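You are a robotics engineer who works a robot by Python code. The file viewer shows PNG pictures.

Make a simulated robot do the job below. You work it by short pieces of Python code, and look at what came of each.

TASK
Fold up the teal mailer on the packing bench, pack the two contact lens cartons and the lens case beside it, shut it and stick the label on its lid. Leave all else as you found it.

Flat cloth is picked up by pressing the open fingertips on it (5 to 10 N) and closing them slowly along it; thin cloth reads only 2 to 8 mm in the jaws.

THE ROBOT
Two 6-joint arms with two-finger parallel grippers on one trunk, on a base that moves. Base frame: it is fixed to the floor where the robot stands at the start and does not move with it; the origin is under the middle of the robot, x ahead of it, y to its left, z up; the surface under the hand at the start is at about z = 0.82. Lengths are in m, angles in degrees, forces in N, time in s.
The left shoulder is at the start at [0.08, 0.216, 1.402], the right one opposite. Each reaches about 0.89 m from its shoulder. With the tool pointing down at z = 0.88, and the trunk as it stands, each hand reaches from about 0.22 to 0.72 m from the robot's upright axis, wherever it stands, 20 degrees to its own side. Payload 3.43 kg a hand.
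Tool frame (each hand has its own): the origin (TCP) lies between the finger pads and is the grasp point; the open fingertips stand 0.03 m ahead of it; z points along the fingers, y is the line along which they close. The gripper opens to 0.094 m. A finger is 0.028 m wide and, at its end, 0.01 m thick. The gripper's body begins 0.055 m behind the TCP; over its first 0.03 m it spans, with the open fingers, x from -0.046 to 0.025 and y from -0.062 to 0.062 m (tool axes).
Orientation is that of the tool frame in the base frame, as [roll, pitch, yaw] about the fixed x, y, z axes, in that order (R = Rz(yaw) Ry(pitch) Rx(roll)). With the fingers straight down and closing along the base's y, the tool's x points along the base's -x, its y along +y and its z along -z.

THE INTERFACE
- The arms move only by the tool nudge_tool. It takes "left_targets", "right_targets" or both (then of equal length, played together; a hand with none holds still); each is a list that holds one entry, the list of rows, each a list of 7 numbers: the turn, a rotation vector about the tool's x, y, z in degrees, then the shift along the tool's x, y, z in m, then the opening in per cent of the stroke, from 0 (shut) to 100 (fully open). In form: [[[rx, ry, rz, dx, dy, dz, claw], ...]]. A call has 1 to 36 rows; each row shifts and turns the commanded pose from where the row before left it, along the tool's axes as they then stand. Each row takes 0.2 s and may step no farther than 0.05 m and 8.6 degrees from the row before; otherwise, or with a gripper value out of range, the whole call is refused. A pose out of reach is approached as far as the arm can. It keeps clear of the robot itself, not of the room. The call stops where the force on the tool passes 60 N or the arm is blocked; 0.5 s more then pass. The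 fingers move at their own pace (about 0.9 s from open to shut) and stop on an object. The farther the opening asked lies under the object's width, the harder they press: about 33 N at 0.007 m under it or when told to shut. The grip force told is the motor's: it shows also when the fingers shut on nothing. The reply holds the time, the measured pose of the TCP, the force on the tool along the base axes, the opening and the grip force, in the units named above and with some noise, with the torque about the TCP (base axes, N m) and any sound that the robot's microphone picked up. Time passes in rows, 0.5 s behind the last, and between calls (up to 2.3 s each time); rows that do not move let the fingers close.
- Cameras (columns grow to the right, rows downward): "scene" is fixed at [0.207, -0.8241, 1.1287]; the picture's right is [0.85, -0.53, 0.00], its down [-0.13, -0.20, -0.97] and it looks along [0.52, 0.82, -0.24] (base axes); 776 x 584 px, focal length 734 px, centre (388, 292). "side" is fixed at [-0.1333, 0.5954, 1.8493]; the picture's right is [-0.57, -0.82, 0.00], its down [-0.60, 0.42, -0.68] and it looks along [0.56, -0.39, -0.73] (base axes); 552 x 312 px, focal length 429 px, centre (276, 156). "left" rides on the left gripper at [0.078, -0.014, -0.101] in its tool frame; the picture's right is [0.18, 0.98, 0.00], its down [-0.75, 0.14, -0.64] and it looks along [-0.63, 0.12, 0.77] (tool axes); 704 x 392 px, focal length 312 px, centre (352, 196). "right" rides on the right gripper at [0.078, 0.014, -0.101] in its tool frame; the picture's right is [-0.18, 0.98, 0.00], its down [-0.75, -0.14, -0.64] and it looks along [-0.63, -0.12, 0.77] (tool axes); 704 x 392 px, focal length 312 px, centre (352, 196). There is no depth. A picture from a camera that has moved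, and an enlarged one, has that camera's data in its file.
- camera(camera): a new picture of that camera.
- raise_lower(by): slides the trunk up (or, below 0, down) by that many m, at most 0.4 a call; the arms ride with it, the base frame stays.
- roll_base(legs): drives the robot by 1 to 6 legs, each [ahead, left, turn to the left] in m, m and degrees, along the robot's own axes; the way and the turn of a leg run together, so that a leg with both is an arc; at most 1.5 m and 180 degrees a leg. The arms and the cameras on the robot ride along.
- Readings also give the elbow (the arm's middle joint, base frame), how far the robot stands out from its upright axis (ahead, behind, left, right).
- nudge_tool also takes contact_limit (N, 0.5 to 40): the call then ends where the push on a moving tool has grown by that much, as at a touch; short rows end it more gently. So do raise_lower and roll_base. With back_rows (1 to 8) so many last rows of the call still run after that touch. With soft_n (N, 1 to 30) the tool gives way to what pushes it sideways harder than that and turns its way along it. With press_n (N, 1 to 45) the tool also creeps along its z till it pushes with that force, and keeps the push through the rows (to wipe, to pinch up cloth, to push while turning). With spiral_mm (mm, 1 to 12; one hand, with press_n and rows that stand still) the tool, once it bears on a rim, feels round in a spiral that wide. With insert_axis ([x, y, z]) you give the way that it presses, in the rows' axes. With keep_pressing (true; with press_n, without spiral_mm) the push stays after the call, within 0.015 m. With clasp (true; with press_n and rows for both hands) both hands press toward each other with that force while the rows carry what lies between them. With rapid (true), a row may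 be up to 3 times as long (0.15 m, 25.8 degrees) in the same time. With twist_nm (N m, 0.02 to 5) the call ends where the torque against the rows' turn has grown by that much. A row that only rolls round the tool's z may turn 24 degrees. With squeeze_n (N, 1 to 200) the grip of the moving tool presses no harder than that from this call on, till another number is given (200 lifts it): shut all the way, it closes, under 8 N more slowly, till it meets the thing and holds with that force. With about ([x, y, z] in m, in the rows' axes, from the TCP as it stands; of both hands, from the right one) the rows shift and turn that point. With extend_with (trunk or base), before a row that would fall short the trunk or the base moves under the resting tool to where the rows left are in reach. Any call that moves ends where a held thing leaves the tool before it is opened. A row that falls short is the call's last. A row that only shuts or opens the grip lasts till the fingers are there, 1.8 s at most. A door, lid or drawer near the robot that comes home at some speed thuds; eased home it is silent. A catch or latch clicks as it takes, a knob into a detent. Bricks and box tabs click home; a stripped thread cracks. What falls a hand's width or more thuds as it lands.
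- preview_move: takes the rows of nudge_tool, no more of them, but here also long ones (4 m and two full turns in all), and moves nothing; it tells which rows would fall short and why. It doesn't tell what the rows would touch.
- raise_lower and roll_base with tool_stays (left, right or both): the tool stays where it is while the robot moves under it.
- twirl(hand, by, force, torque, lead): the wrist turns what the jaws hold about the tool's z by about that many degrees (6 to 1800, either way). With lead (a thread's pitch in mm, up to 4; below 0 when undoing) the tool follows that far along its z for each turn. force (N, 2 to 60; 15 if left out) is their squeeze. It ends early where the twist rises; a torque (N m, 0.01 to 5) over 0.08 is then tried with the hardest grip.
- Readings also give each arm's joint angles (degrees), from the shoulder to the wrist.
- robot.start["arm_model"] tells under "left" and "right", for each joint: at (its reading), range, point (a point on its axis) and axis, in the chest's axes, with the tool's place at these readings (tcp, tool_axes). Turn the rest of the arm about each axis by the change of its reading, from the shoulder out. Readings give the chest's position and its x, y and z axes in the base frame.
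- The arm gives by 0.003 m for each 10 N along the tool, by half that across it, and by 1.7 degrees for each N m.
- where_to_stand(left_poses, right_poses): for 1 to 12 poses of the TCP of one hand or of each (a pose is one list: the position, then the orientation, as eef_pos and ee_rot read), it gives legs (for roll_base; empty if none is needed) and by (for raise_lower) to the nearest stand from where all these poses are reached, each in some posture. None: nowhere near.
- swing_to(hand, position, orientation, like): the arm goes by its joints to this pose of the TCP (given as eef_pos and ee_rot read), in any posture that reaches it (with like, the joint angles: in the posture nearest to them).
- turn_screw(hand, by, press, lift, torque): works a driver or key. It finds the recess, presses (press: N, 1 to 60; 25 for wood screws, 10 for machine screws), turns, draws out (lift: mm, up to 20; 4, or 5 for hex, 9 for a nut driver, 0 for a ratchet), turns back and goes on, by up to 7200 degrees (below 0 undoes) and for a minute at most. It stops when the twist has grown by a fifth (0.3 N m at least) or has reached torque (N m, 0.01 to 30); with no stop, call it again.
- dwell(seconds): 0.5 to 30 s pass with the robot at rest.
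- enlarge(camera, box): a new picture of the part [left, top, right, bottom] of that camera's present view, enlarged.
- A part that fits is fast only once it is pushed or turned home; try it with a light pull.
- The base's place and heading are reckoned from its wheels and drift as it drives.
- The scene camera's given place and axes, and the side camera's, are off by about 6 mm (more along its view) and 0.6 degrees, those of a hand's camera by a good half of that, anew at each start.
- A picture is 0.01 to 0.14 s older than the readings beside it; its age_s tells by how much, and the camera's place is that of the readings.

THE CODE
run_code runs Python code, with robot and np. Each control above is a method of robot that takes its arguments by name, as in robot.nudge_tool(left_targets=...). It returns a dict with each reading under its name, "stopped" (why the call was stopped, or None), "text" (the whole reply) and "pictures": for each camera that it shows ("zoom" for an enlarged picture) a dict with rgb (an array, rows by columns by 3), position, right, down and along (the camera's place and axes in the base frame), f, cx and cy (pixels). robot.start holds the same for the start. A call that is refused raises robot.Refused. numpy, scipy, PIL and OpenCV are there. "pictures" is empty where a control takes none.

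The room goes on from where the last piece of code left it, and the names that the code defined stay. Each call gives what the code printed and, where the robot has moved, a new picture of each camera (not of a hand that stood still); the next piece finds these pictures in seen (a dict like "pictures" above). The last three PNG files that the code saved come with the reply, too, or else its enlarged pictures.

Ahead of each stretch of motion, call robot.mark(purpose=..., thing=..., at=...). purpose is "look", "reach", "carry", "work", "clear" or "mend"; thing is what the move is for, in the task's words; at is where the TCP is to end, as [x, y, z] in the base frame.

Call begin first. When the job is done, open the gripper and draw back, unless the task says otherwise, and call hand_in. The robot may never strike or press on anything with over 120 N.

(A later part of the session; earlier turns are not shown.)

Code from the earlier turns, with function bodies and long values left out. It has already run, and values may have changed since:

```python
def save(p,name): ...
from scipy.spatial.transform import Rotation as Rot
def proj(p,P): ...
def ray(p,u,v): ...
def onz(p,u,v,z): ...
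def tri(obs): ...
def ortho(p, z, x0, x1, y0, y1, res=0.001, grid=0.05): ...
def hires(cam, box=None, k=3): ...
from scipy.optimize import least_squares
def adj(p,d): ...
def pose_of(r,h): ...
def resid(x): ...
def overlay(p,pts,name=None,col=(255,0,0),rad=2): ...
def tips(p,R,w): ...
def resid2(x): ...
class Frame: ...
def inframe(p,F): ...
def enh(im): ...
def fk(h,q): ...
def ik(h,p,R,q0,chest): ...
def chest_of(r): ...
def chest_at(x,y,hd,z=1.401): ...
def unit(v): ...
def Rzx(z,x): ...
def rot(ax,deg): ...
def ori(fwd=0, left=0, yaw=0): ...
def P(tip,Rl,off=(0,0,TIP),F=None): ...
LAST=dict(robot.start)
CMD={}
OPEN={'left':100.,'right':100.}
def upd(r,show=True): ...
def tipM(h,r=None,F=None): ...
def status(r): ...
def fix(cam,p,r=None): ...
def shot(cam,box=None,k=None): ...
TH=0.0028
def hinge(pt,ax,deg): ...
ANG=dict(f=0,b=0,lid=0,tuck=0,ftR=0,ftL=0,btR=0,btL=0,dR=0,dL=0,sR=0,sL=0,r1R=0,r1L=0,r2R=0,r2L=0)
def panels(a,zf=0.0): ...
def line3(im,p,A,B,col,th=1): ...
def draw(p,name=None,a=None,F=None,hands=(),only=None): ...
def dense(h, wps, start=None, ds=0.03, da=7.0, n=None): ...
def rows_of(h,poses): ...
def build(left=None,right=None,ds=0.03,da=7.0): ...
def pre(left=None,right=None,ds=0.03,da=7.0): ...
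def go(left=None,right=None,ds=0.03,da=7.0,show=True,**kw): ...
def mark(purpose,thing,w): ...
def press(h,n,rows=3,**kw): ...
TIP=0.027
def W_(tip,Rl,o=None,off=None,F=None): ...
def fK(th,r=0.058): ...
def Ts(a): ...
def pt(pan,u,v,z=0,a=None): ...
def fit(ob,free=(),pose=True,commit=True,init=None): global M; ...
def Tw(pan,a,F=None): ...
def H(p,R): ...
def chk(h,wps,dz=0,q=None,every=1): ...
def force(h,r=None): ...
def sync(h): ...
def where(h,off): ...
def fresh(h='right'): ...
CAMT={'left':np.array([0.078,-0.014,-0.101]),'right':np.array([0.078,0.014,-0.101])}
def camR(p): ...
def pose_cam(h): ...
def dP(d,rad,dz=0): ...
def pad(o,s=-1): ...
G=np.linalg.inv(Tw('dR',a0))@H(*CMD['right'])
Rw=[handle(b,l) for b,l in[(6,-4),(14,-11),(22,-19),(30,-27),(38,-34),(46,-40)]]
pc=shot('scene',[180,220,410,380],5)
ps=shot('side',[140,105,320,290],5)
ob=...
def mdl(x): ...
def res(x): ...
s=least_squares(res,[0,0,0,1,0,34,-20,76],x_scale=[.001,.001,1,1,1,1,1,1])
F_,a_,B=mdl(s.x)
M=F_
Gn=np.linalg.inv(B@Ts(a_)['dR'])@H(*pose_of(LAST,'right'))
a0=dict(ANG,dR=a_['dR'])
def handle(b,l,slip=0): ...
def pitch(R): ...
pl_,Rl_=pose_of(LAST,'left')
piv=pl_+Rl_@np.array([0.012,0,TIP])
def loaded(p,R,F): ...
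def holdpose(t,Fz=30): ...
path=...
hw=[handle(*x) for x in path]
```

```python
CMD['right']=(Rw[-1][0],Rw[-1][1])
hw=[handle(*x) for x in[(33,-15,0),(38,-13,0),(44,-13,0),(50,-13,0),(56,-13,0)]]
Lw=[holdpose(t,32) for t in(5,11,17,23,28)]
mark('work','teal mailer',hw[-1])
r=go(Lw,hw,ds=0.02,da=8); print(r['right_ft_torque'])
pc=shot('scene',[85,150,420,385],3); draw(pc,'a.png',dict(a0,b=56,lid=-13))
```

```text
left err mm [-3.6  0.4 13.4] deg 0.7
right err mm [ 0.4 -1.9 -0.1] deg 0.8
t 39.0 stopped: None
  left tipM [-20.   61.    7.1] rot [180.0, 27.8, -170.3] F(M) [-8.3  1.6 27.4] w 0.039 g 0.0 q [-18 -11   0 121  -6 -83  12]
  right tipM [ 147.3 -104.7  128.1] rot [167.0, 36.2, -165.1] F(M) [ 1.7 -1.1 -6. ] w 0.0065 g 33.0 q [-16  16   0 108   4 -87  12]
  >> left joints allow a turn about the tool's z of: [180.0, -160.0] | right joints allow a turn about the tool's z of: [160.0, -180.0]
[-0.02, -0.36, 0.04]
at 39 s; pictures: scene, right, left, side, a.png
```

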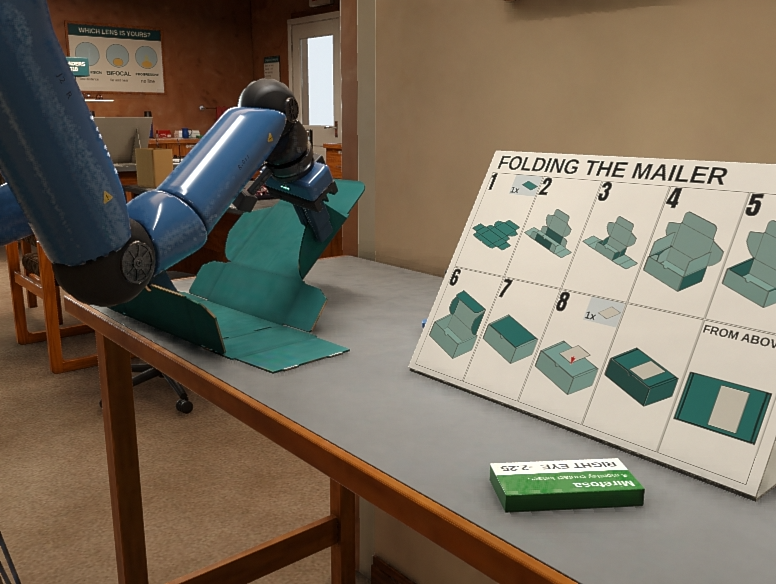

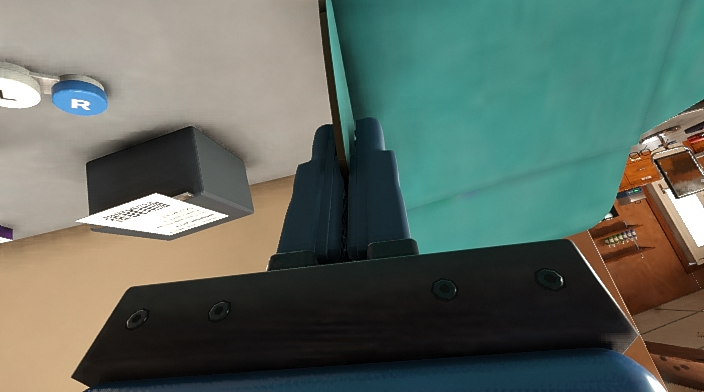

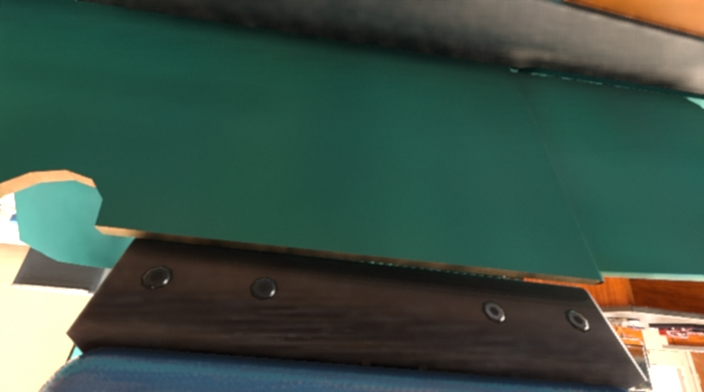

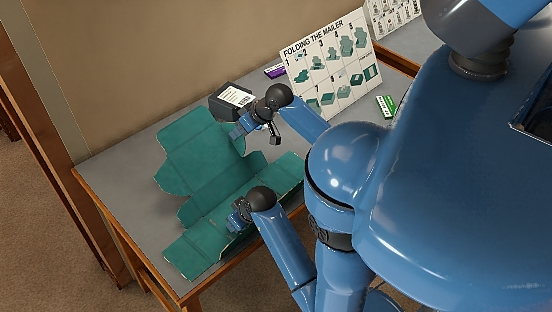

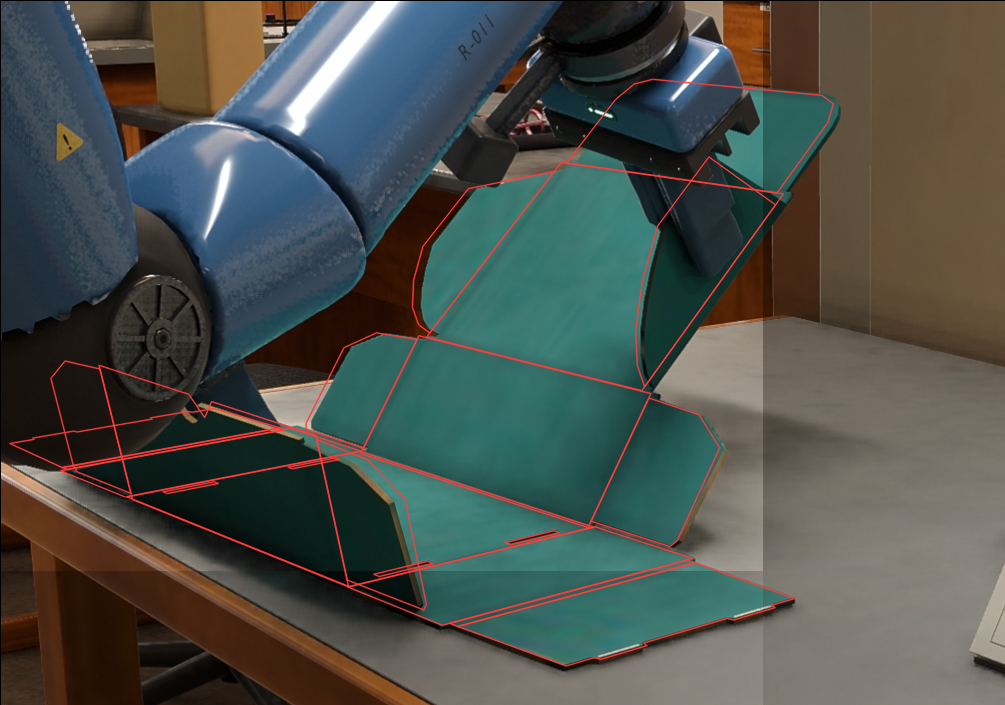

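```python
OFF=np.array([0.001,0,-0.0015])
def hd(b,l,slip,rad=0):
    p,R,o=handle(b,l,slip); return (p+M.R@(OFF+rad*np.array([np.cos(np.radians(b)),0,np.sin(np.radians(b))])),R,0)
hw=[hd(*x) for x in[(62,-15,0),(69,-16,3),(76,-17,8),(83,-17,13),(90,-17,18),(97,-17,23),(104,-17,27)]]
print([pitch(w[1]) for w in hw])
mark('work','teal mailer',hw[-1])
r=go(None,hw,ds=0.022,da=8); print(r['right_ft_torque'])
pc=shot('scene',[85,130,420,385],3); draw(pc,'a.png',dict(a0,b=104,lid=-17))
ps=shot('side',[140,105,320,290],5); draw(ps,'b.png',dict(a0,b=104,lid=-17))
```

```text
[np.float64(39.4), np.float64(42.3), np.float64(43.2), np.float64(45.1), np.float64(46.9), np.float64(48.8), np.float64(51.8)]
right err mm [ 1.2 -1.5  5.5] deg 1.2
t 40.8 stopped: None
  left tipM [-20.   60.8   6.9] rot [179.8, 27.9, -170.4] F(M) [-6.6  2.5 27.9] w 0.039 g 0.0 q [-18 -11   0 121  -6 -83  12]
  right tipM [  26.3 -105.2  134.9] rot [177.4, 53.8, -154.6] F(M) [ 4.8 -3.7 -1.4] w 0.0067 g 32.9 q [-28  -9   0 131 -12 -70  15]
  >> right joints allow a turn about the tool's z of: [150.0, -180.0]
[0.17, -0.49, -0.26]
at 41 s; pictures: scene, right, side, a.png, b.png
```

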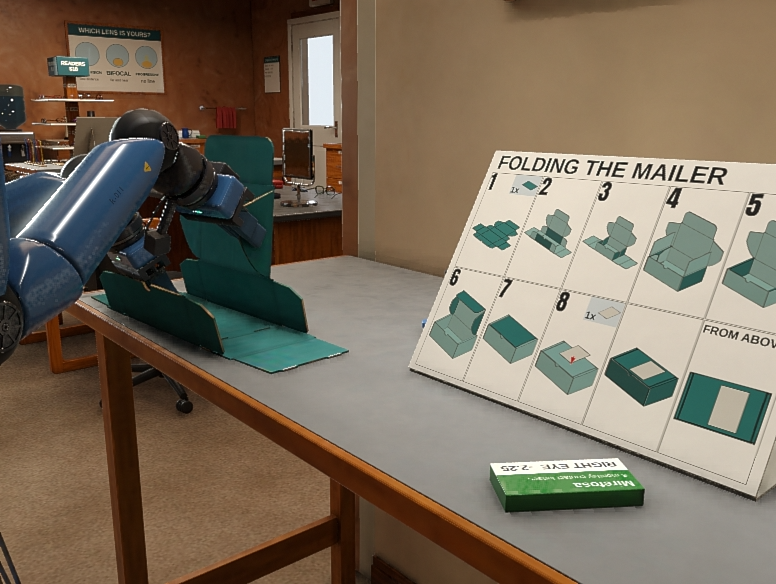

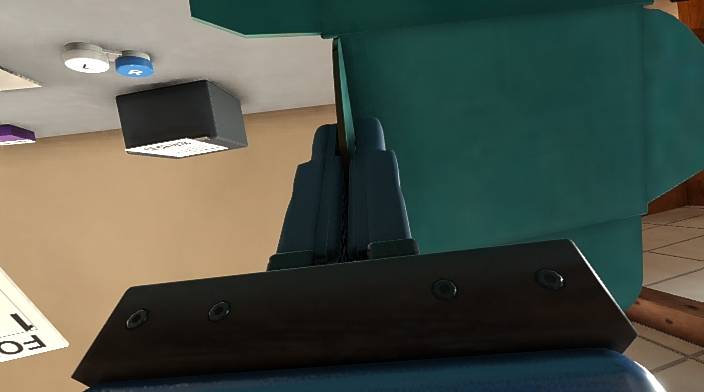

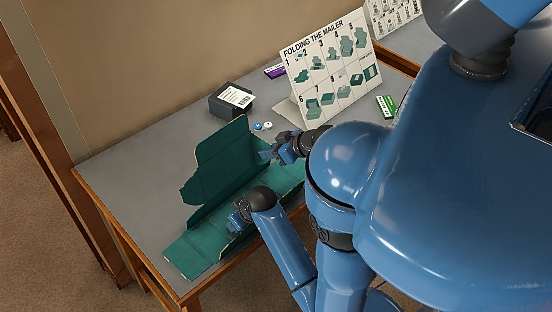

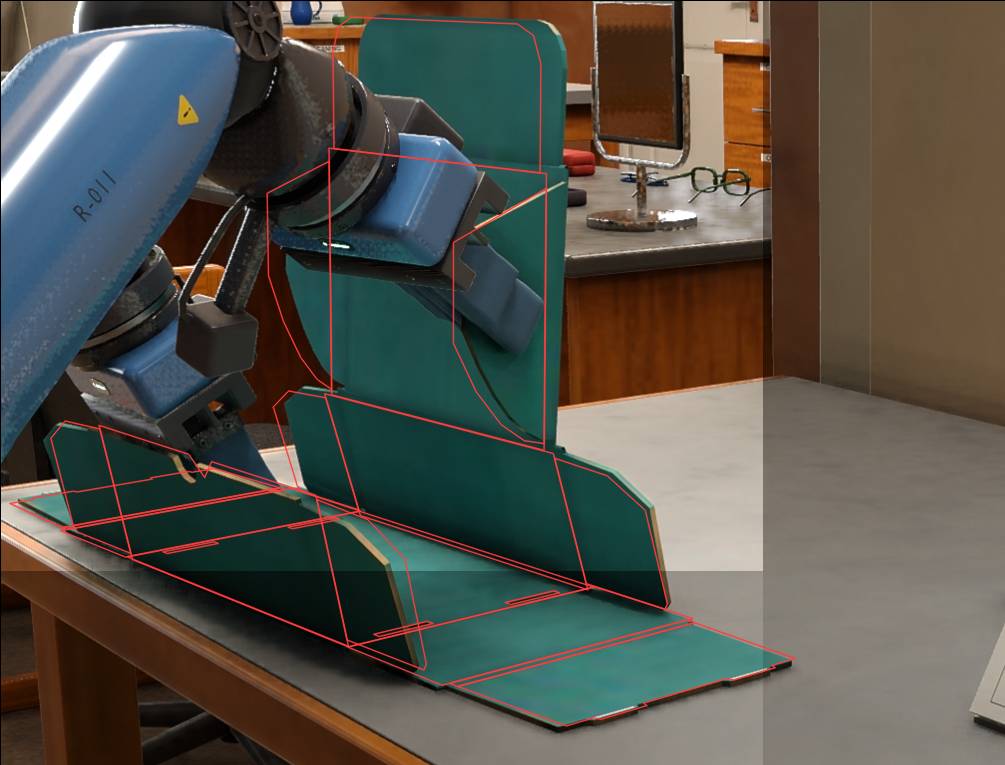

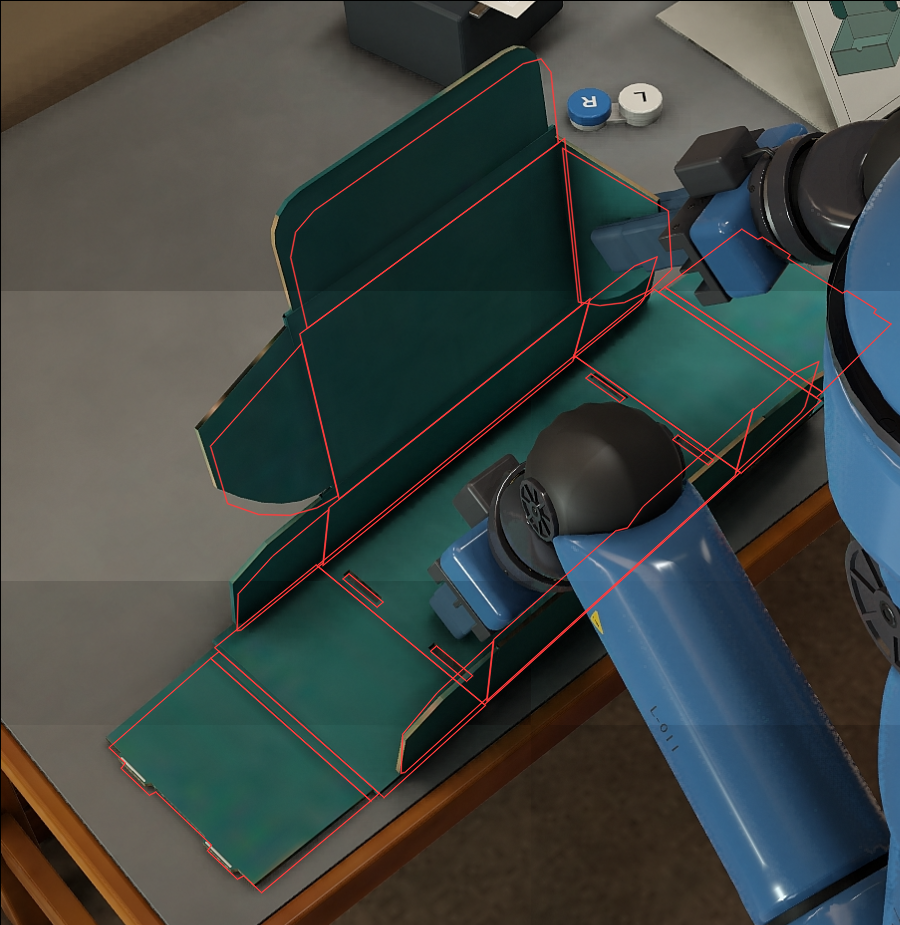

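```python
fit([(pc,'r2R',(-.063,-.262,0),(560,725)),(pc,'r2R',(.063,-.262,0),(791,660)),(pc,'r2L',(-.063,.262,0),(18,499)),(pc,'btR',(.1255,-.169,0),(650,508)),(pc,'lid',(.277,-.097,0),(562,168)),(pc,'ftR',(-.1255,-.169,-TH),(386,565)),(pc,'f',(-.143,-.1045,-TH),(296,499)),
(ps,'r2L',(.063,.262,0),(108,741)),(ps,'r2L',(-.063,.262,0),(257,884)),(ps,'dL',(.248,.1625,0),(199,430)),(ps,'lid',(.277,-.097,0),(555,128)),(ps,'lid',(.277,.097,0),(286,316)),(ps,'btL',(.1255,.169,0),(233,584)),(ps,'dR',(.248,-.1625,0),(657,202)),(ps,'base',(.051,-.099,0),(587,380))],free=['b','lid','dR','f'],init=dict(b=101,lid=-17,f=72))
pR_,RR_=pose_cam('right')
a0=dict(ANG)
Gn=np.linalg.inv(Tw('dR',a0))@H(*pose_of(LAST,'right')); print(np.round(Gn,4),np.degrees(Rot.from_matrix(Gn[:3,:3]@G[:3,:3].T).as_rotvec()))
status(LAST)
b0=ANG['b']; l0=ANG['lid']
# increments on the present command, so that the present loads carry over
Cn=H(*CMD['right']); print('cmd-meas',np.round((CMD['right'][0]-pose_of(LAST,'right')[0])@M.R*1000,1))
dP_=CMD['right'][0]-pose_of(LAST,'right')[0]
def hd2(b,slip,l=None,k=1.0):
    p,R,o=handle(b,l0 if l is None else l,slip); Rb=M.R@rot([0,-1,0],(b-b0)*0.5)@M.R.T
    return (p+k*Rb@dP_,R,0)
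hw=[hd2(*x) for x in[(107,3),(114,6),(121,9),(128,12),(135,14)]]
print([pitch(w[1]) for w in hw]); pre(None,hw); chk('right',hw)
for w in hw: print('tcp',np.round(M.l(w[0]),3),'cam',np.round(M.l(w[0]+w[1]@CAMT['right']),3))
```

```text
pose [0.5348 0.2404 0.8253] 12.79 shift [ 0.4 -0.8  0. ] {'b': 99.8, 'lid': -14.8, 'dR': 77.2, 'f': 76.6}
res mm [-0.4  1.2  0.3  0.5 -0.3  1.8  0.3  0.2  0.9  1.4  0.2  0.3  0.4  1.4 -0.7 -0.2 -0.6  1.8 -0.6  0.3  0.2  0.1  0.5  1.6 -0.5 -0.1 -0.1 -0.1  1.1 -1.5]
[[-0.8542  0.0045 -0.5198  0.2177]
 [-0.5197 -0.0342  0.8537 -0.155 ]
 [-0.0139  0.9994  0.0315 -0.0015]
 [ 0.      0.      0.      1.    ]] [ 1.98009012 -0.28379301 31.32351857]
t 40.8 stopped: None
  left tipM [-21.4  61.2   6.9] rot [179.8, 27.9, -170.4] F(M) [-6.6  2.4 27.9] w 0.039 g 0.0 q [-18 -11   0 121  -6 -83  12]
  right tipM [  27.4 -104.   134.9] rot [177.4, 53.8, -154.6] F(M) [ 4.8 -3.7 -1.4] w 0.0067 g 32.9 q [-28  -9   0 131 -12 -70  15]
  >> right joints allow a turn about the tool's z of: [150.0, -180.0]
cmd-meas [-1.2  1.5 -5.5]
[np.float64(56.9), np.float64(60.9), np.float64(64.9), np.float64(68.9), np.float64(73.9)]
5 rows: every row is in reach
   0 [-32 -15   0 131 -19 -61  20] 0.0 elb [ 0.19 -0.17  0.96] wr [0.39 0.05 1.07]
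   1 [-36 -20   0 130 -26 -54  26] 0.0 elb [ 0.17 -0.19  0.97] wr [0.37 0.05 1.05]
   2 [-40 -23   0 128 -36 -49  35] 0.0 elb [ 0.16 -0.21  0.98] wr [0.35 0.04 1.02]
   3 [-44 -26   0 124 -48 -45  46] 0.0 elb [ 0.16 -0.23  0.98] wr [0.33 0.04 0.99]
   4 [-48 -27   0 120 -63 -43  61] 0.0 elb [ 0.17 -0.24  0.99] wr [0.31 0.04 0.96]
tcp [-0.013 -0.109  0.136] cam [-0.139 -0.127  0.124]
tcp [-0.03  -0.109  0.125] cam [-0.155 -0.128  0.104]
tcp [-0.045 -0.109  0.112] cam [-0.168 -0.128  0.082]
tcp [-0.058 -0.109  0.096] cam [-0.179 -0.128  0.058]
tcp [-0.07  -0.109  0.08 ] cam [-0.187 -0.128  0.031]
at 41 s; pictures: scene, side
```

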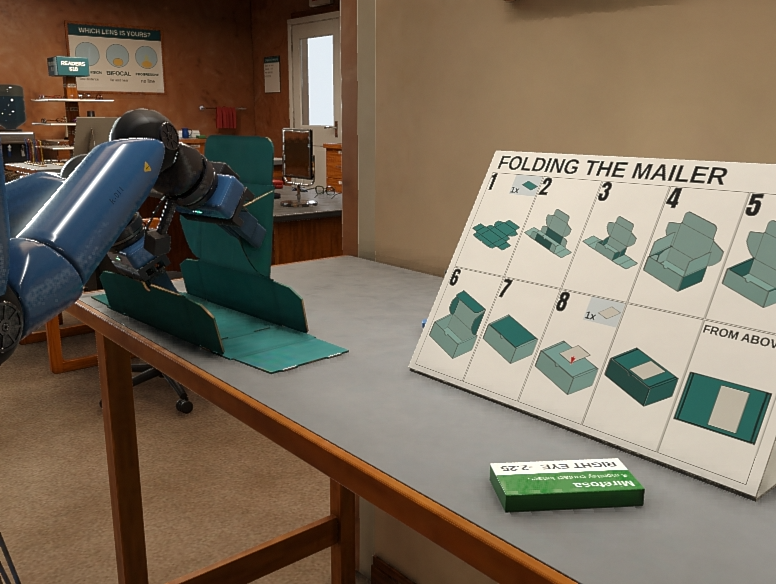

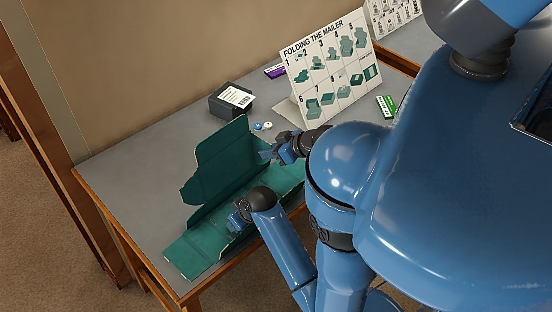

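```python
def hd2(b,slip,l=None,k=1.0):
    p,R,o=handle(b,l0 if l is None else l,slip); return (p+k*dP_,R,0)
hw=[hd2(*x) for x in[(106,3),(113,6),(120,9),(127,12),(133,14)]]
mark('work','teal mailer',hw[-1])
r=go(None,hw,ds=0.022,da=8); print(r['right_ft_torque'])
pc=shot('scene',[60,130,420,385],3); draw(pc,'a.png',dict(a0,b=133,lid=-15))
ps=shot('side',[140,105,320,290],5); draw(ps,'b.png',dict(a0,b=133,lid=-15))
```

```text
right err mm [0.3 0.2 6.8] deg 1.1
t 42.3 stopped: None
  left tipM [-21.3  61.2   6.9] rot [180.0, 28.0, -170.3] F(M) [-4.9  2.5 26.1] w 0.039 g 0.1 q [-18 -11   0 121  -6 -83  12]
  right tipM [ -42.5 -103.7   83.9] rot [-157.7, 71.8, -133.1] F(M) [ 3.1 -3.3  4.4] w 0.0066 g 32.8 q [-47 -27   0 122 -59 -44  56]
  >> right joints allow a turn about the tool's z of: [110.0, -220.0]
[0.27, -0.58, -0.17]
at 42 s; pictures: scene, right, side, a.png, b.png
```

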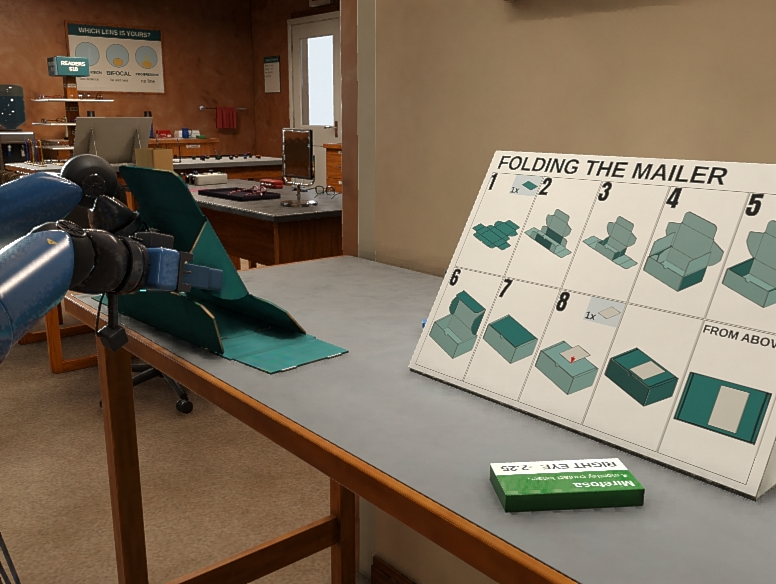

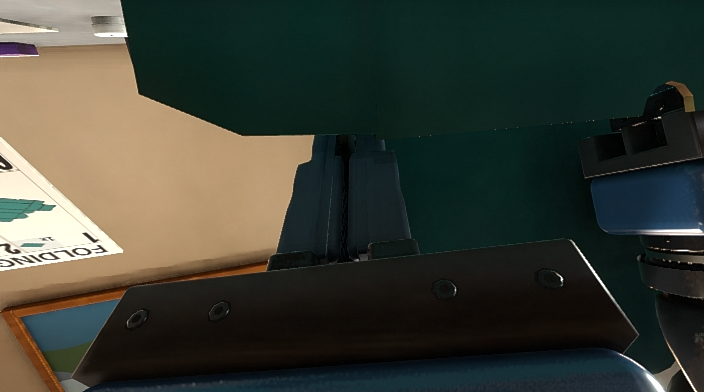

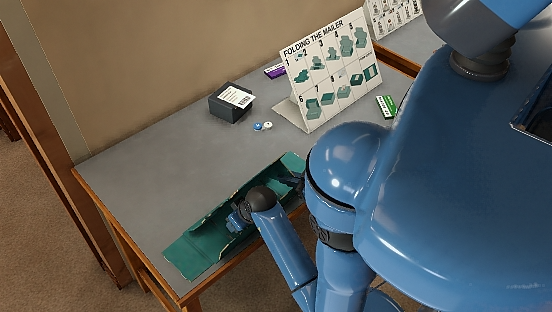

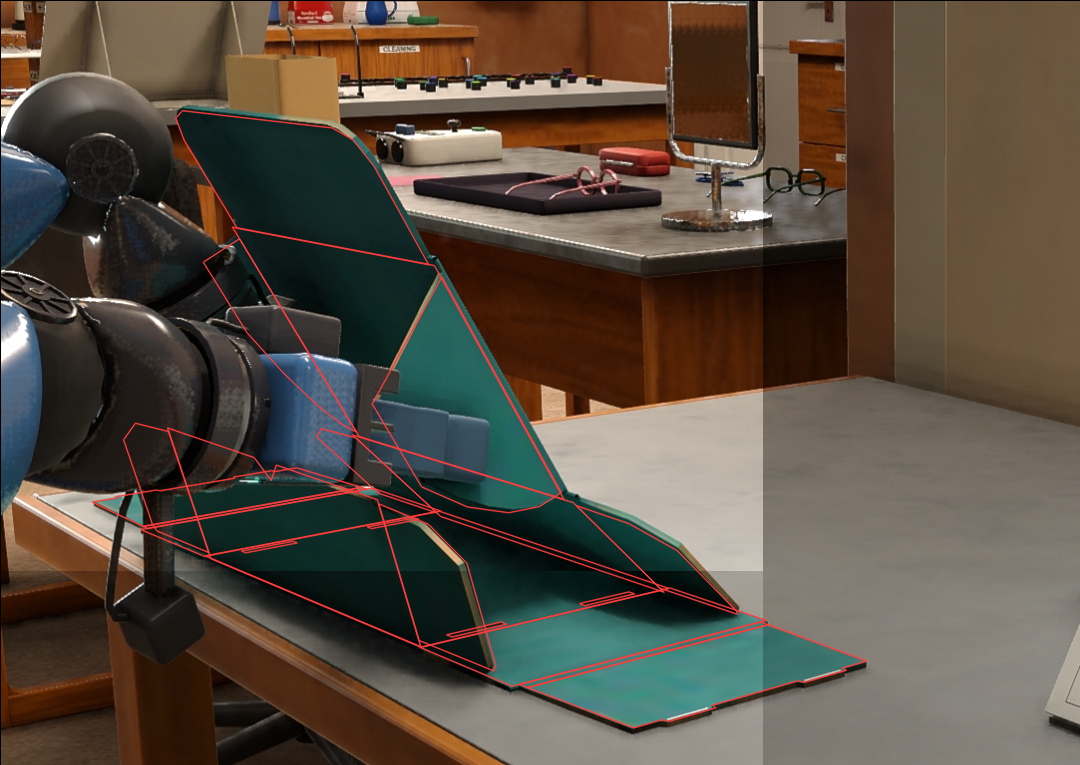

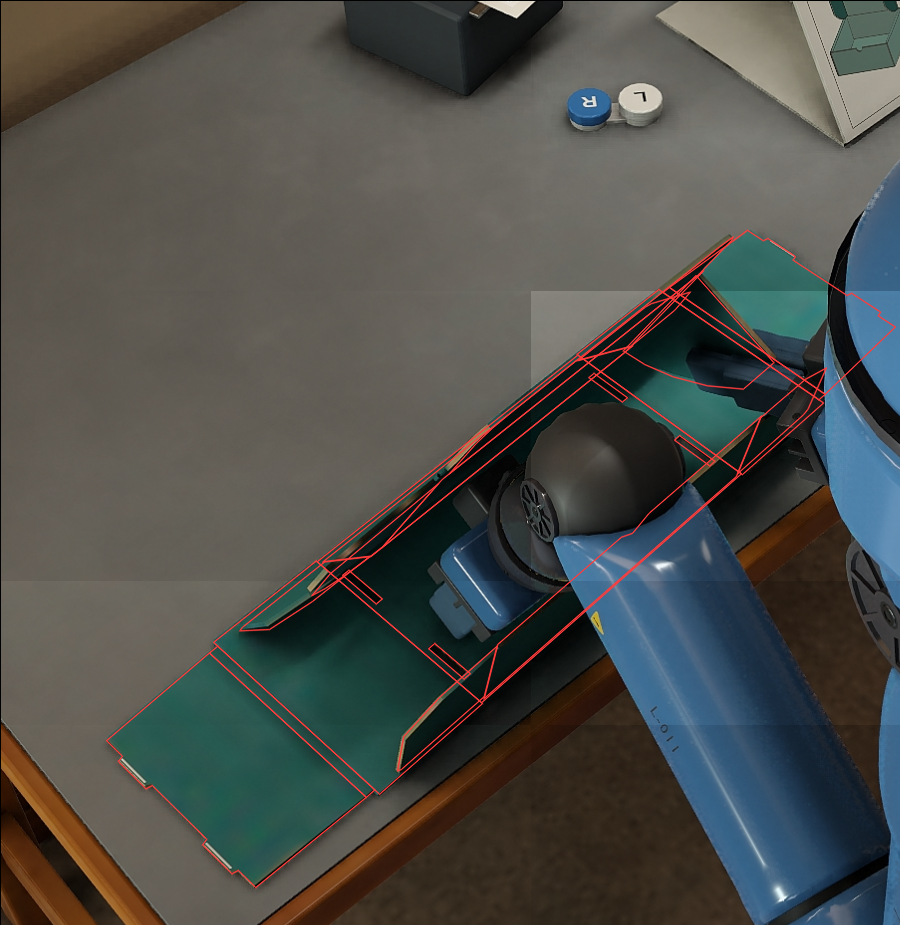

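```python
a0=dict(ANG,b=132.5,lid=-15,dR=77)
Gn=np.linalg.inv(Tw('dR',a0))@H(*pose_of(LAST,'right')); print(np.round(Gn,4))
dP_=CMD['right'][0]-pose_of(LAST,'right')[0]
def hd3(b,l,d,k):
    T=Tw('dR',dict(a0,b=b,lid=l,dR=d))@Gn; return (T[:3,3]+k*dP_,T[:3,:3],0)
hw=[hd3(*x) for x in[(126,-14,77,.85),(119,-12,76,.75),(112,-10,73,.7),(105,-9,68,.65),(99,-8,61,.6),(94,-7,53,.55),(90,-6,44,.5),(87,-6,34,.45),(85,-6,24,.4),(84,-6,14,.4),(84,-6,4,.4),(84,-6,-5,.4),(84,-6,-13,.4)]]
pre(None,hw); chk('right',hw,every=2)
```

```text
[[-0.7232 -0.0034 -0.6906  0.2173]
 [-0.6903 -0.026   0.723  -0.1572]
 [-0.0204  0.9997  0.0165  0.0007]
 [ 0.      0.      0.      1.    ]]
23 rows: right hand would fall short: row 21, 22, 23 (row 21: joint 5 at its end (1 is at the shoulder); short by 0.004 m and 5.0 degrees; the last pose is in reach with the trunk moved by 0.05 m; with extend_with the robot looks for a place from which the rows are in reach)
   0 [-44 -25   0 125 -46 -47  44] 0.0 elb [ 0.16 -0.23  0.98] wr [0.33 0.04 1.  ]
   2 [-33 -19   0 131 -19 -58  17] 0.0 elb [ 0.17 -0.19  0.97] wr [0.38 0.04 1.06]
   4 [-17  -8   0 132   8 -77 -10] 0.0 elb [ 0.21 -0.13  0.96] wr [0.45 0.02 1.11]
   6 [ -5   3   0 123  29 -93 -28] 0.0 elb [ 0.28 -0.11  0.96] wr [ 0.54 -0.01  1.12]
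   8 [   2   15    0  107   44 -106  -44] 0.0 elb [ 0.35 -0.1   0.98] wr [ 0.63 -0.03  1.12]
   10 [   4   25    0   89   52 -114  -62] 0.0 elb [ 0.41 -0.09  1.01] wr [ 0.71 -0.03  1.11]
   11 [   4   30    0   80   53 -115  -71] 0.0098 elb [ 0.43 -0.09  1.03] wr [ 0.74 -0.03  1.1 ]
   12 [   3   34    0   71   53 -115  -79] 0.0224 elb [ 0.46 -0.08  1.05] wr [ 0.77 -0.02  1.1 ]
at 42 s; pictures: scene, side
```

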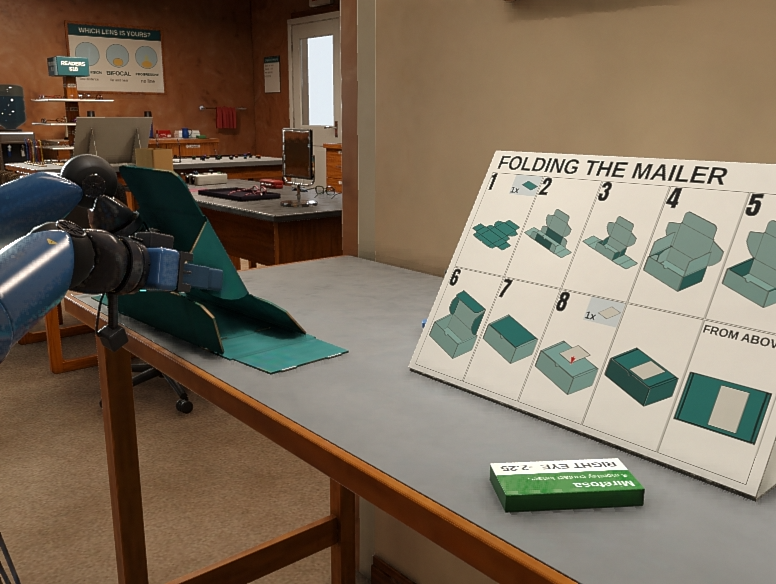

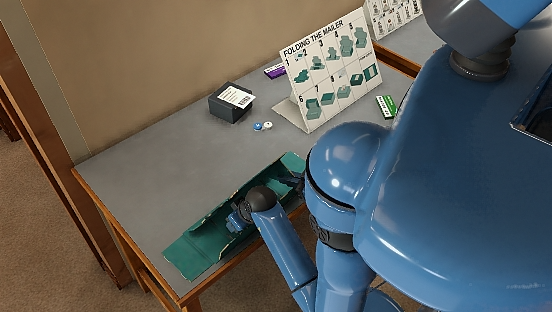

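```python
pth=[(126,-14,77,.85),(120,-12,75,.75),(114,-11,70,.7),(109,-10,63,.65),(105,-9,55,.6),(103,-8,46,.55),(102,-8,37,.5),(101,-8,28,.45),(101,-8,19,.4),(101,-8,10,.4),(101,-8,2,.4),(101,-8,-6,.4),(101,-8,-13,.4)]
hw=[hd3(*x) for x in pth]
pre(None,hw,da=8.3); chk('right',hw,every=3)
```

```text
19 rows: right hand would fall short: row 19 (row 19: joint 5 at its end (1 is at the shoulder); short by 0.003 m and 4.0 degrees; the last pose is in reach with the trunk moved by 0.05 m; with extend_with the robot looks for a place from which the rows are in reach)
   0 [-44 -25   0 125 -46 -47  44] 0.0 elb [ 0.16 -0.23  0.98] wr [0.33 0.04 1.  ]
   3 [-22 -17   0 133   1 -62  -6] 0.0 elb [ 0.17 -0.17  0.97] wr [0.41 0.01 1.07]
   6 [ -3  -4   0 127  33 -85 -43] 0.0 elb [ 0.24 -0.12  0.96] wr [ 0.51 -0.04  1.1 ]
   9 [   4   10    0  111   48 -105  -65] 0.0 elb [ 0.32 -0.11  0.97] wr [ 0.61 -0.05  1.11]
   12 [   3   22    0   94   51 -115  -83] 0.0097 elb [ 0.4  -0.09  1.  ] wr [ 0.69 -0.03  1.11]
at 42 s; pictures: scene, side
```

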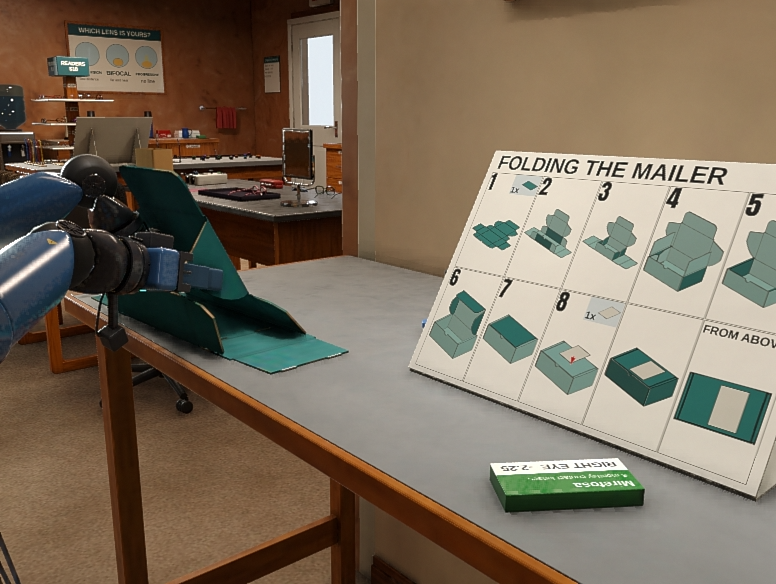

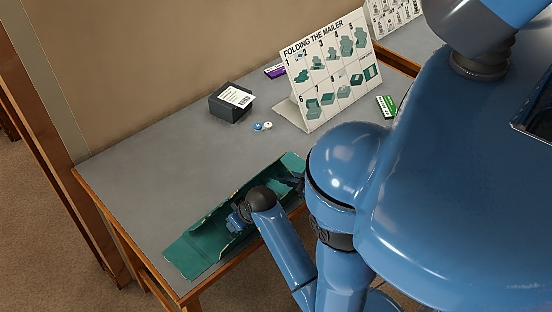

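```python
pth=[(126,-14,77,.85),(120,-12,75,.75),(115,-11,70,.7),(111,-10,63,.65),(108,-9,55,.6),(107,-8,46,.55),(106,-7,37,.5),(106,-6,28,.45),(106,-6,19,.4),(106,-6,10,.4),(106,-6,3,.4),(106,-6,-4,.4),(106,-6,-11,.4)]
hw=[hd3(*x) for x in pth]
pre(None,hw,da=8.3)
mark('work','teal mailer',hw[-1])
r=go(None,hw,da=8.3); print(r['right_ft_torque'])
pc=shot('scene',[60,110,420,385],3); draw(pc,'a.png',dict(a0,b=106,lid=-6,dR=-11))
```

```text
18 rows: every row is in reach
right err mm [1.4 1.7 4.6] deg 0.7
t 46.2 stopped: None
  left tipM [-21.   61.    6.9] rot [-179.8, 27.9, -170.2] F(M) [-3.5 -2.5 25. ] w 0.039 g 0.0 q [-18 -11   0 121  -6 -83  12]
  right tipM [  45.5 -136.   127.1] rot [-166.6, 42.8, -55.6] F(M) [ 0.4 10.1  2.6] w 0.0066 g 32.4 q [   3   17    0  103   50 -114  -84]
  >> right joints allow a turn about the tool's z of: [250.0, -80.0]
[-0.34, -0.17, -0.26]
at 46 s; pictures: scene, right, side, a.png
```

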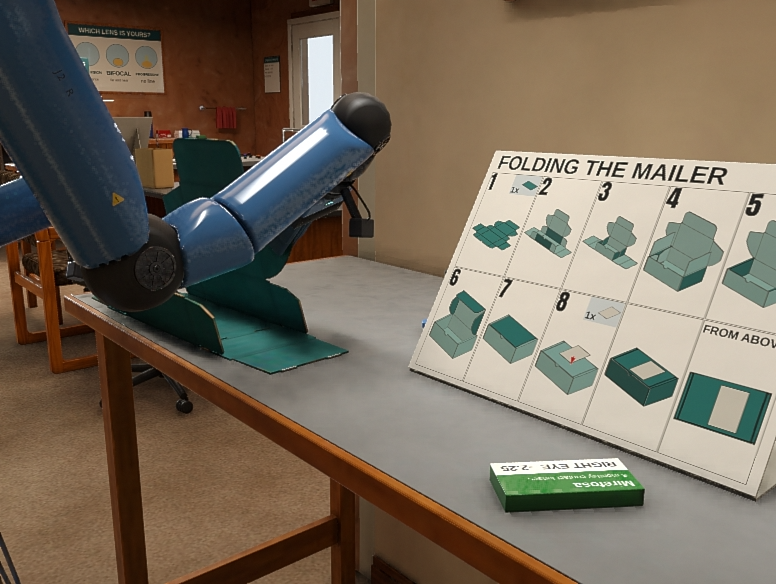

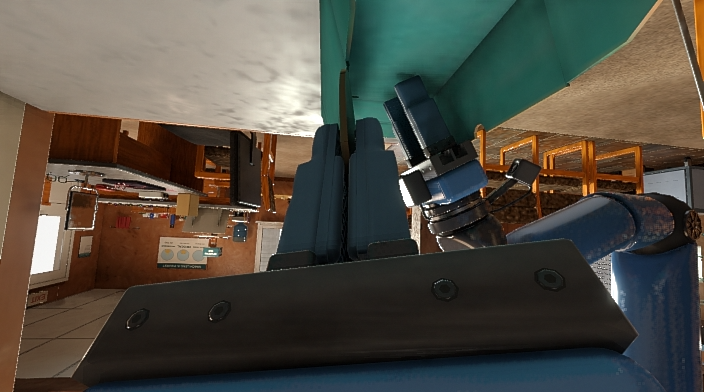

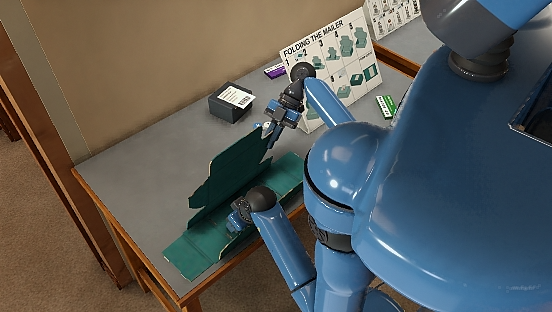

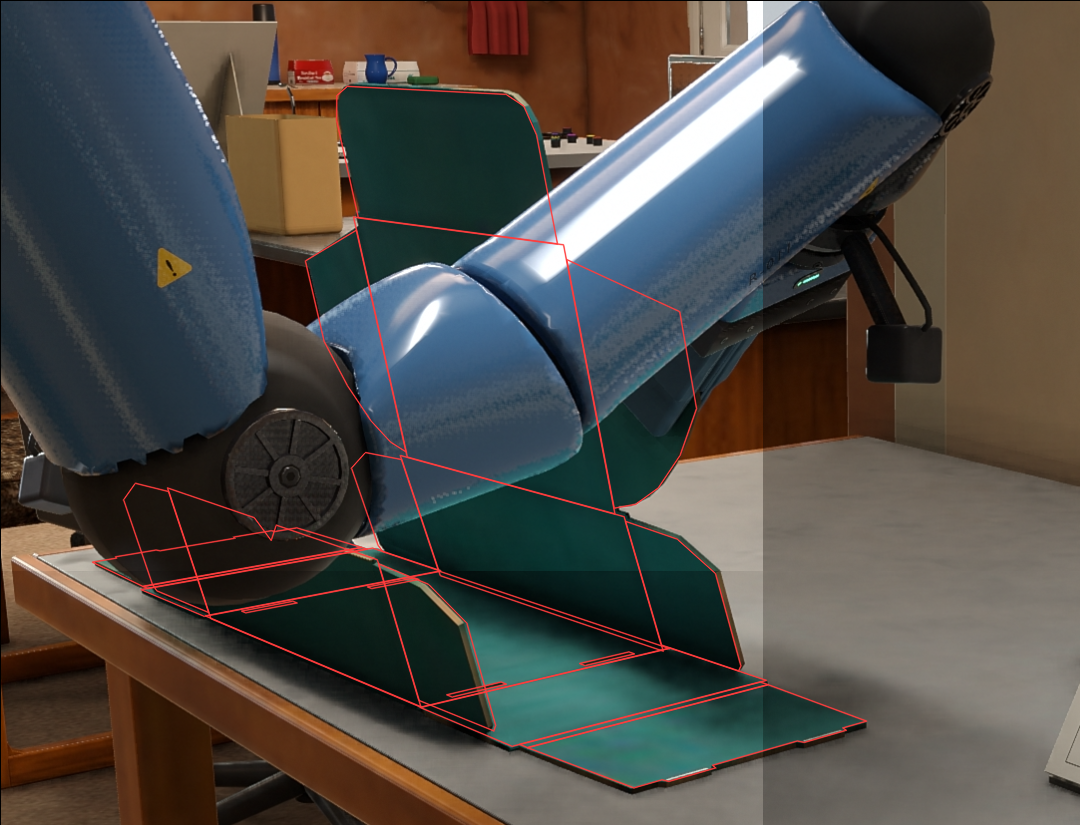

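```python
p,R=CMD['right']; dv=M.R@np.array([0,1,0]); du=M.R@np.array([1,0,0])
Rw=[(p,R,25),(p+0.003*du,R,45),(p+0.008*du-0.004*dv,R,55),(p+0.016*du-0.03*dv,R,55),W_([0.075,-0.2,0.105],ori(45,0,98),40),W_([0.1,-0.2,0.065],ori(47,0,92),0),W_([0.1,-0.175,0.04],ori(47,0,90),0)]
pre(None,Rw)
mark('clear','teal mailer',Rw[-1])
r=go(None,Rw,ds=0.025)
pc=shot('scene',[60,110,420,385],3); draw(pc,'a.png',dict(ANG,b=86,lid=-3,dR=10))
ps=shot('side',[140,105,320,290],5); save(ps,'b.png')
```

```text
10 rows: right hand would fall short: row 5, 6 (row 5: joint 5 at its end (1 is at the shoulder); short by 0.015 m and 4.0 degrees; another posture of the arm reaches the last pose; with extend_with the robot looks for a place from which the rows are in reach)
right err mm [-36.2   4.6  82.6] deg 14.6
t 50.0 stopped: None
  left tipM [-21.   60.9   7. ] rot [-180.0, 28.1, -170.4] F(M) [-4.7 -0.6 26.3] w 0.039 g 0.0 q [-18 -11   0 121  -6 -83  12]
  right tipM [  62.8 -171.2  121.8] rot [-168.2, 43.4, -57.3] F(M) [-0.1 -0.6 -0.2] w 0.0449 g 0.1 q [   8   20    0   98   50 -115  -88]
  >> right hand out of reach, approached as far as the arm can: row 6 (row 6: joint 5 at its end (1 is at the shoulder); short by 0.015 m and 4.0 degrees) | right joints allow a turn about the tool's z of: [260.0, -80.0]
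at 50 s; pictures: scene, right, side, a.png, b.png
```

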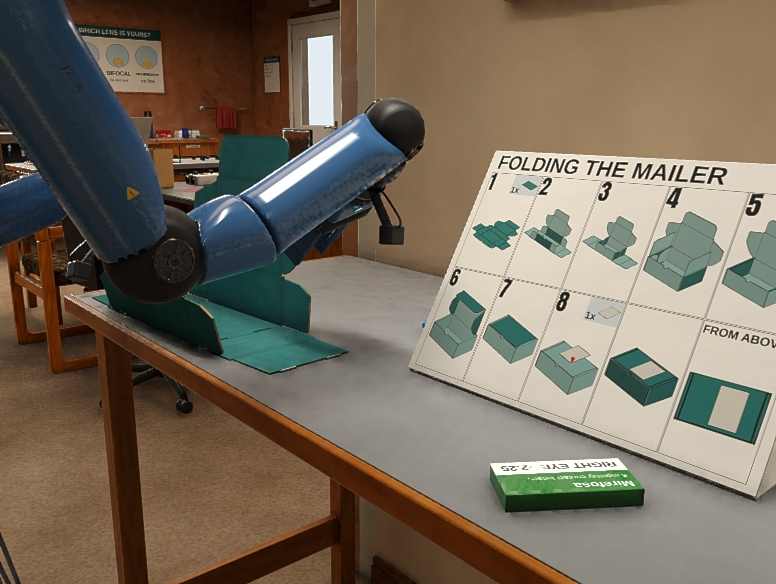

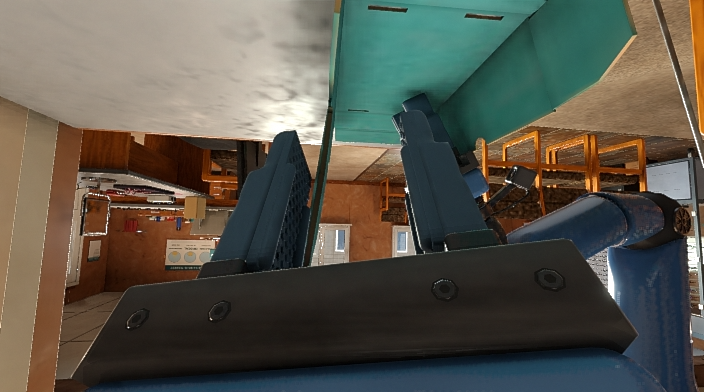

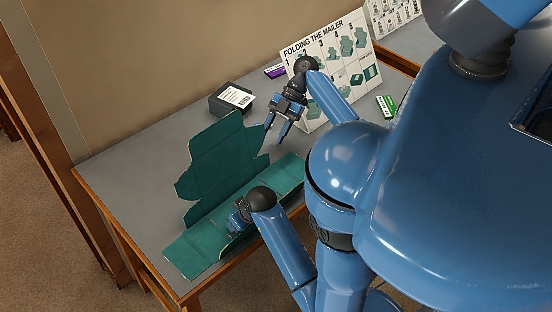

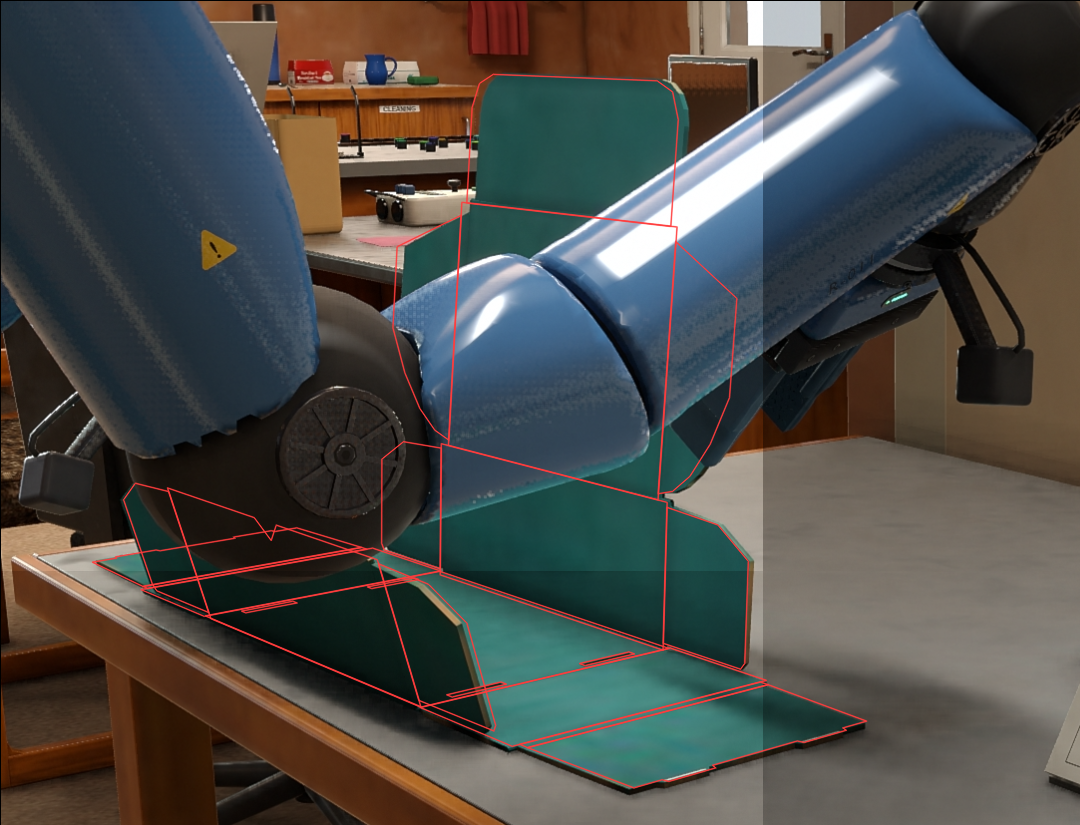

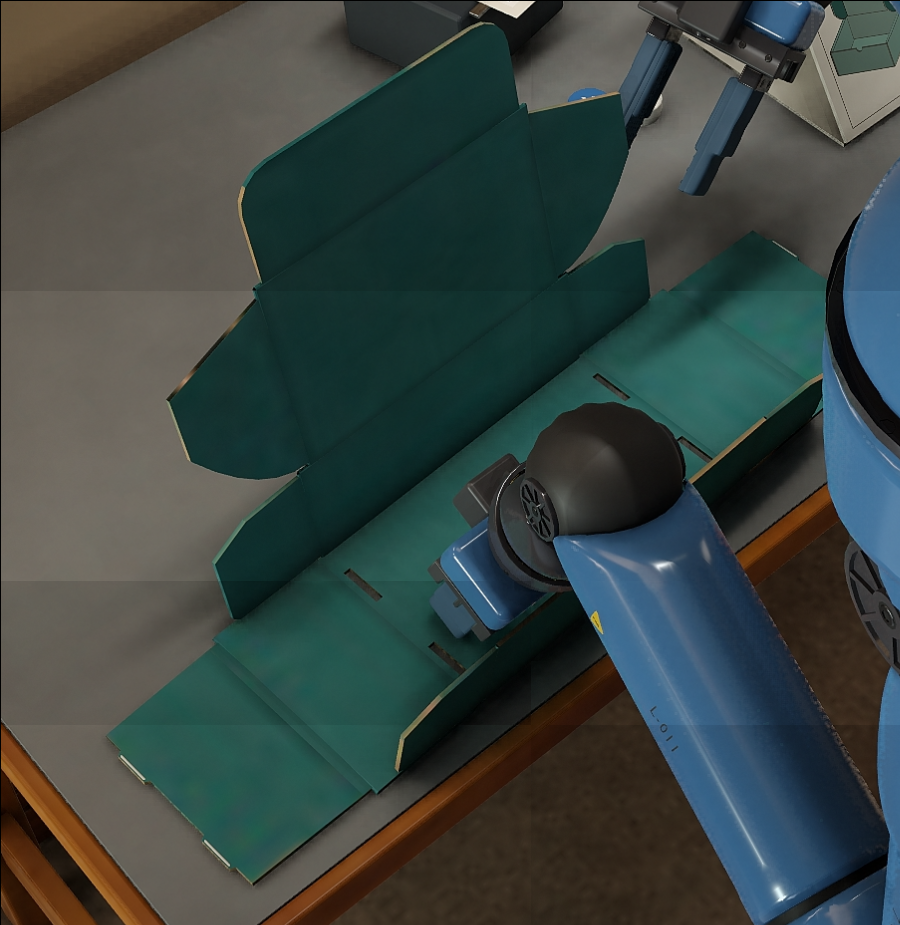

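```python
fit([(pc,'r2R',(-.063,-.262,0),(632,789)),(pc,'r2R',(.063,-.262,0),(864,720)),(pc,'btR',(.1255,-.169,0),(748,560)),(pc,'ftR',(-.1255,-.169,-TH),(458,626)),
(ps,'r2L',(.063,.262,0),(106,737)),(ps,'r2L',(-.063,.262,0),(254,881)),(ps,'dL',(.248,.1625,0),(170,402)),(ps,'lid',(.277,-.097,0),(525,106)),(ps,'lid',(.277,.097,0),(257,290)),(ps,'btL',(.1255,.169,0),(217,565)),(ps,'dR',(.248,-.1625,0),(618,96)),(ps,'base',(.051,-.099,0),(593,379)),(ps,'r2R',(.063,-.262,0),(753,231)),(ps,'btR',(.1255,-.169,0),(644,240))],free=['b','lid','dR','f'],init=dict(b=85,lid=-3,f=76,dR=3))
_go=go
def go(left=None,right=None,ds=0.03,da=7.0,show=True,check=True,**kw):
    if check:
        D=build(left,right,ds,da)
        if len(list(D.values())[0])<=36:
            t=robot.preview_move(**{h+'_targets':[rows_of(h,d)] for h,d in D.items()})['text']
            if 'every row is in reach' not in t: raise RuntimeError(t)
    return _go(left,right,ds,da,show,**kw)
robot.mark(purpose='reach',thing='teal mailer',at=LAST['right_eef_pos'])
r=upd(robot.raise_lower(by=0.13,tool_stays='both'))
sync('left'); sync('right'); OPEN['right']=LAST['right_width']/0.094*100
```

```text
pose [0.5348 0.2393 0.8253] 12.3 shift [-0.3 -1.   0. ] {'b': 85.5, 'lid': -3.8, 'dR': 4.0, 'f': 76.6}
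res mm [-1.   0.3  0.3  1.4  0.2  1.2  0.1  0.3  0.5 -0.2  0.1  1.8 -0.5 -0.2  0.6 -0.2 -0.4  0.5 -0.3  0.2  0.7 -1.9 -0.8 -1.1 -0.7 -0.   0.1  0.4]
t 52.5 stopped: None
  left tipM [-21.3  61.1   7. ] rot [-179.9, 27.9, -170.1] F(M) [-6.2 -1.4 25.5] w 0.039 g 0.0 q [-18 -11   0  98  -7 -60  15]
  right tipM [  64.7 -170.9  120.9] rot [-168.1, 43.4, -57.3] F(M) [-0.8  0.6 -0.1] w 0.0449 g 0.1 q [   8   16    0   79   45 -100 -105]
at 53 s; pictures: scene, side
```

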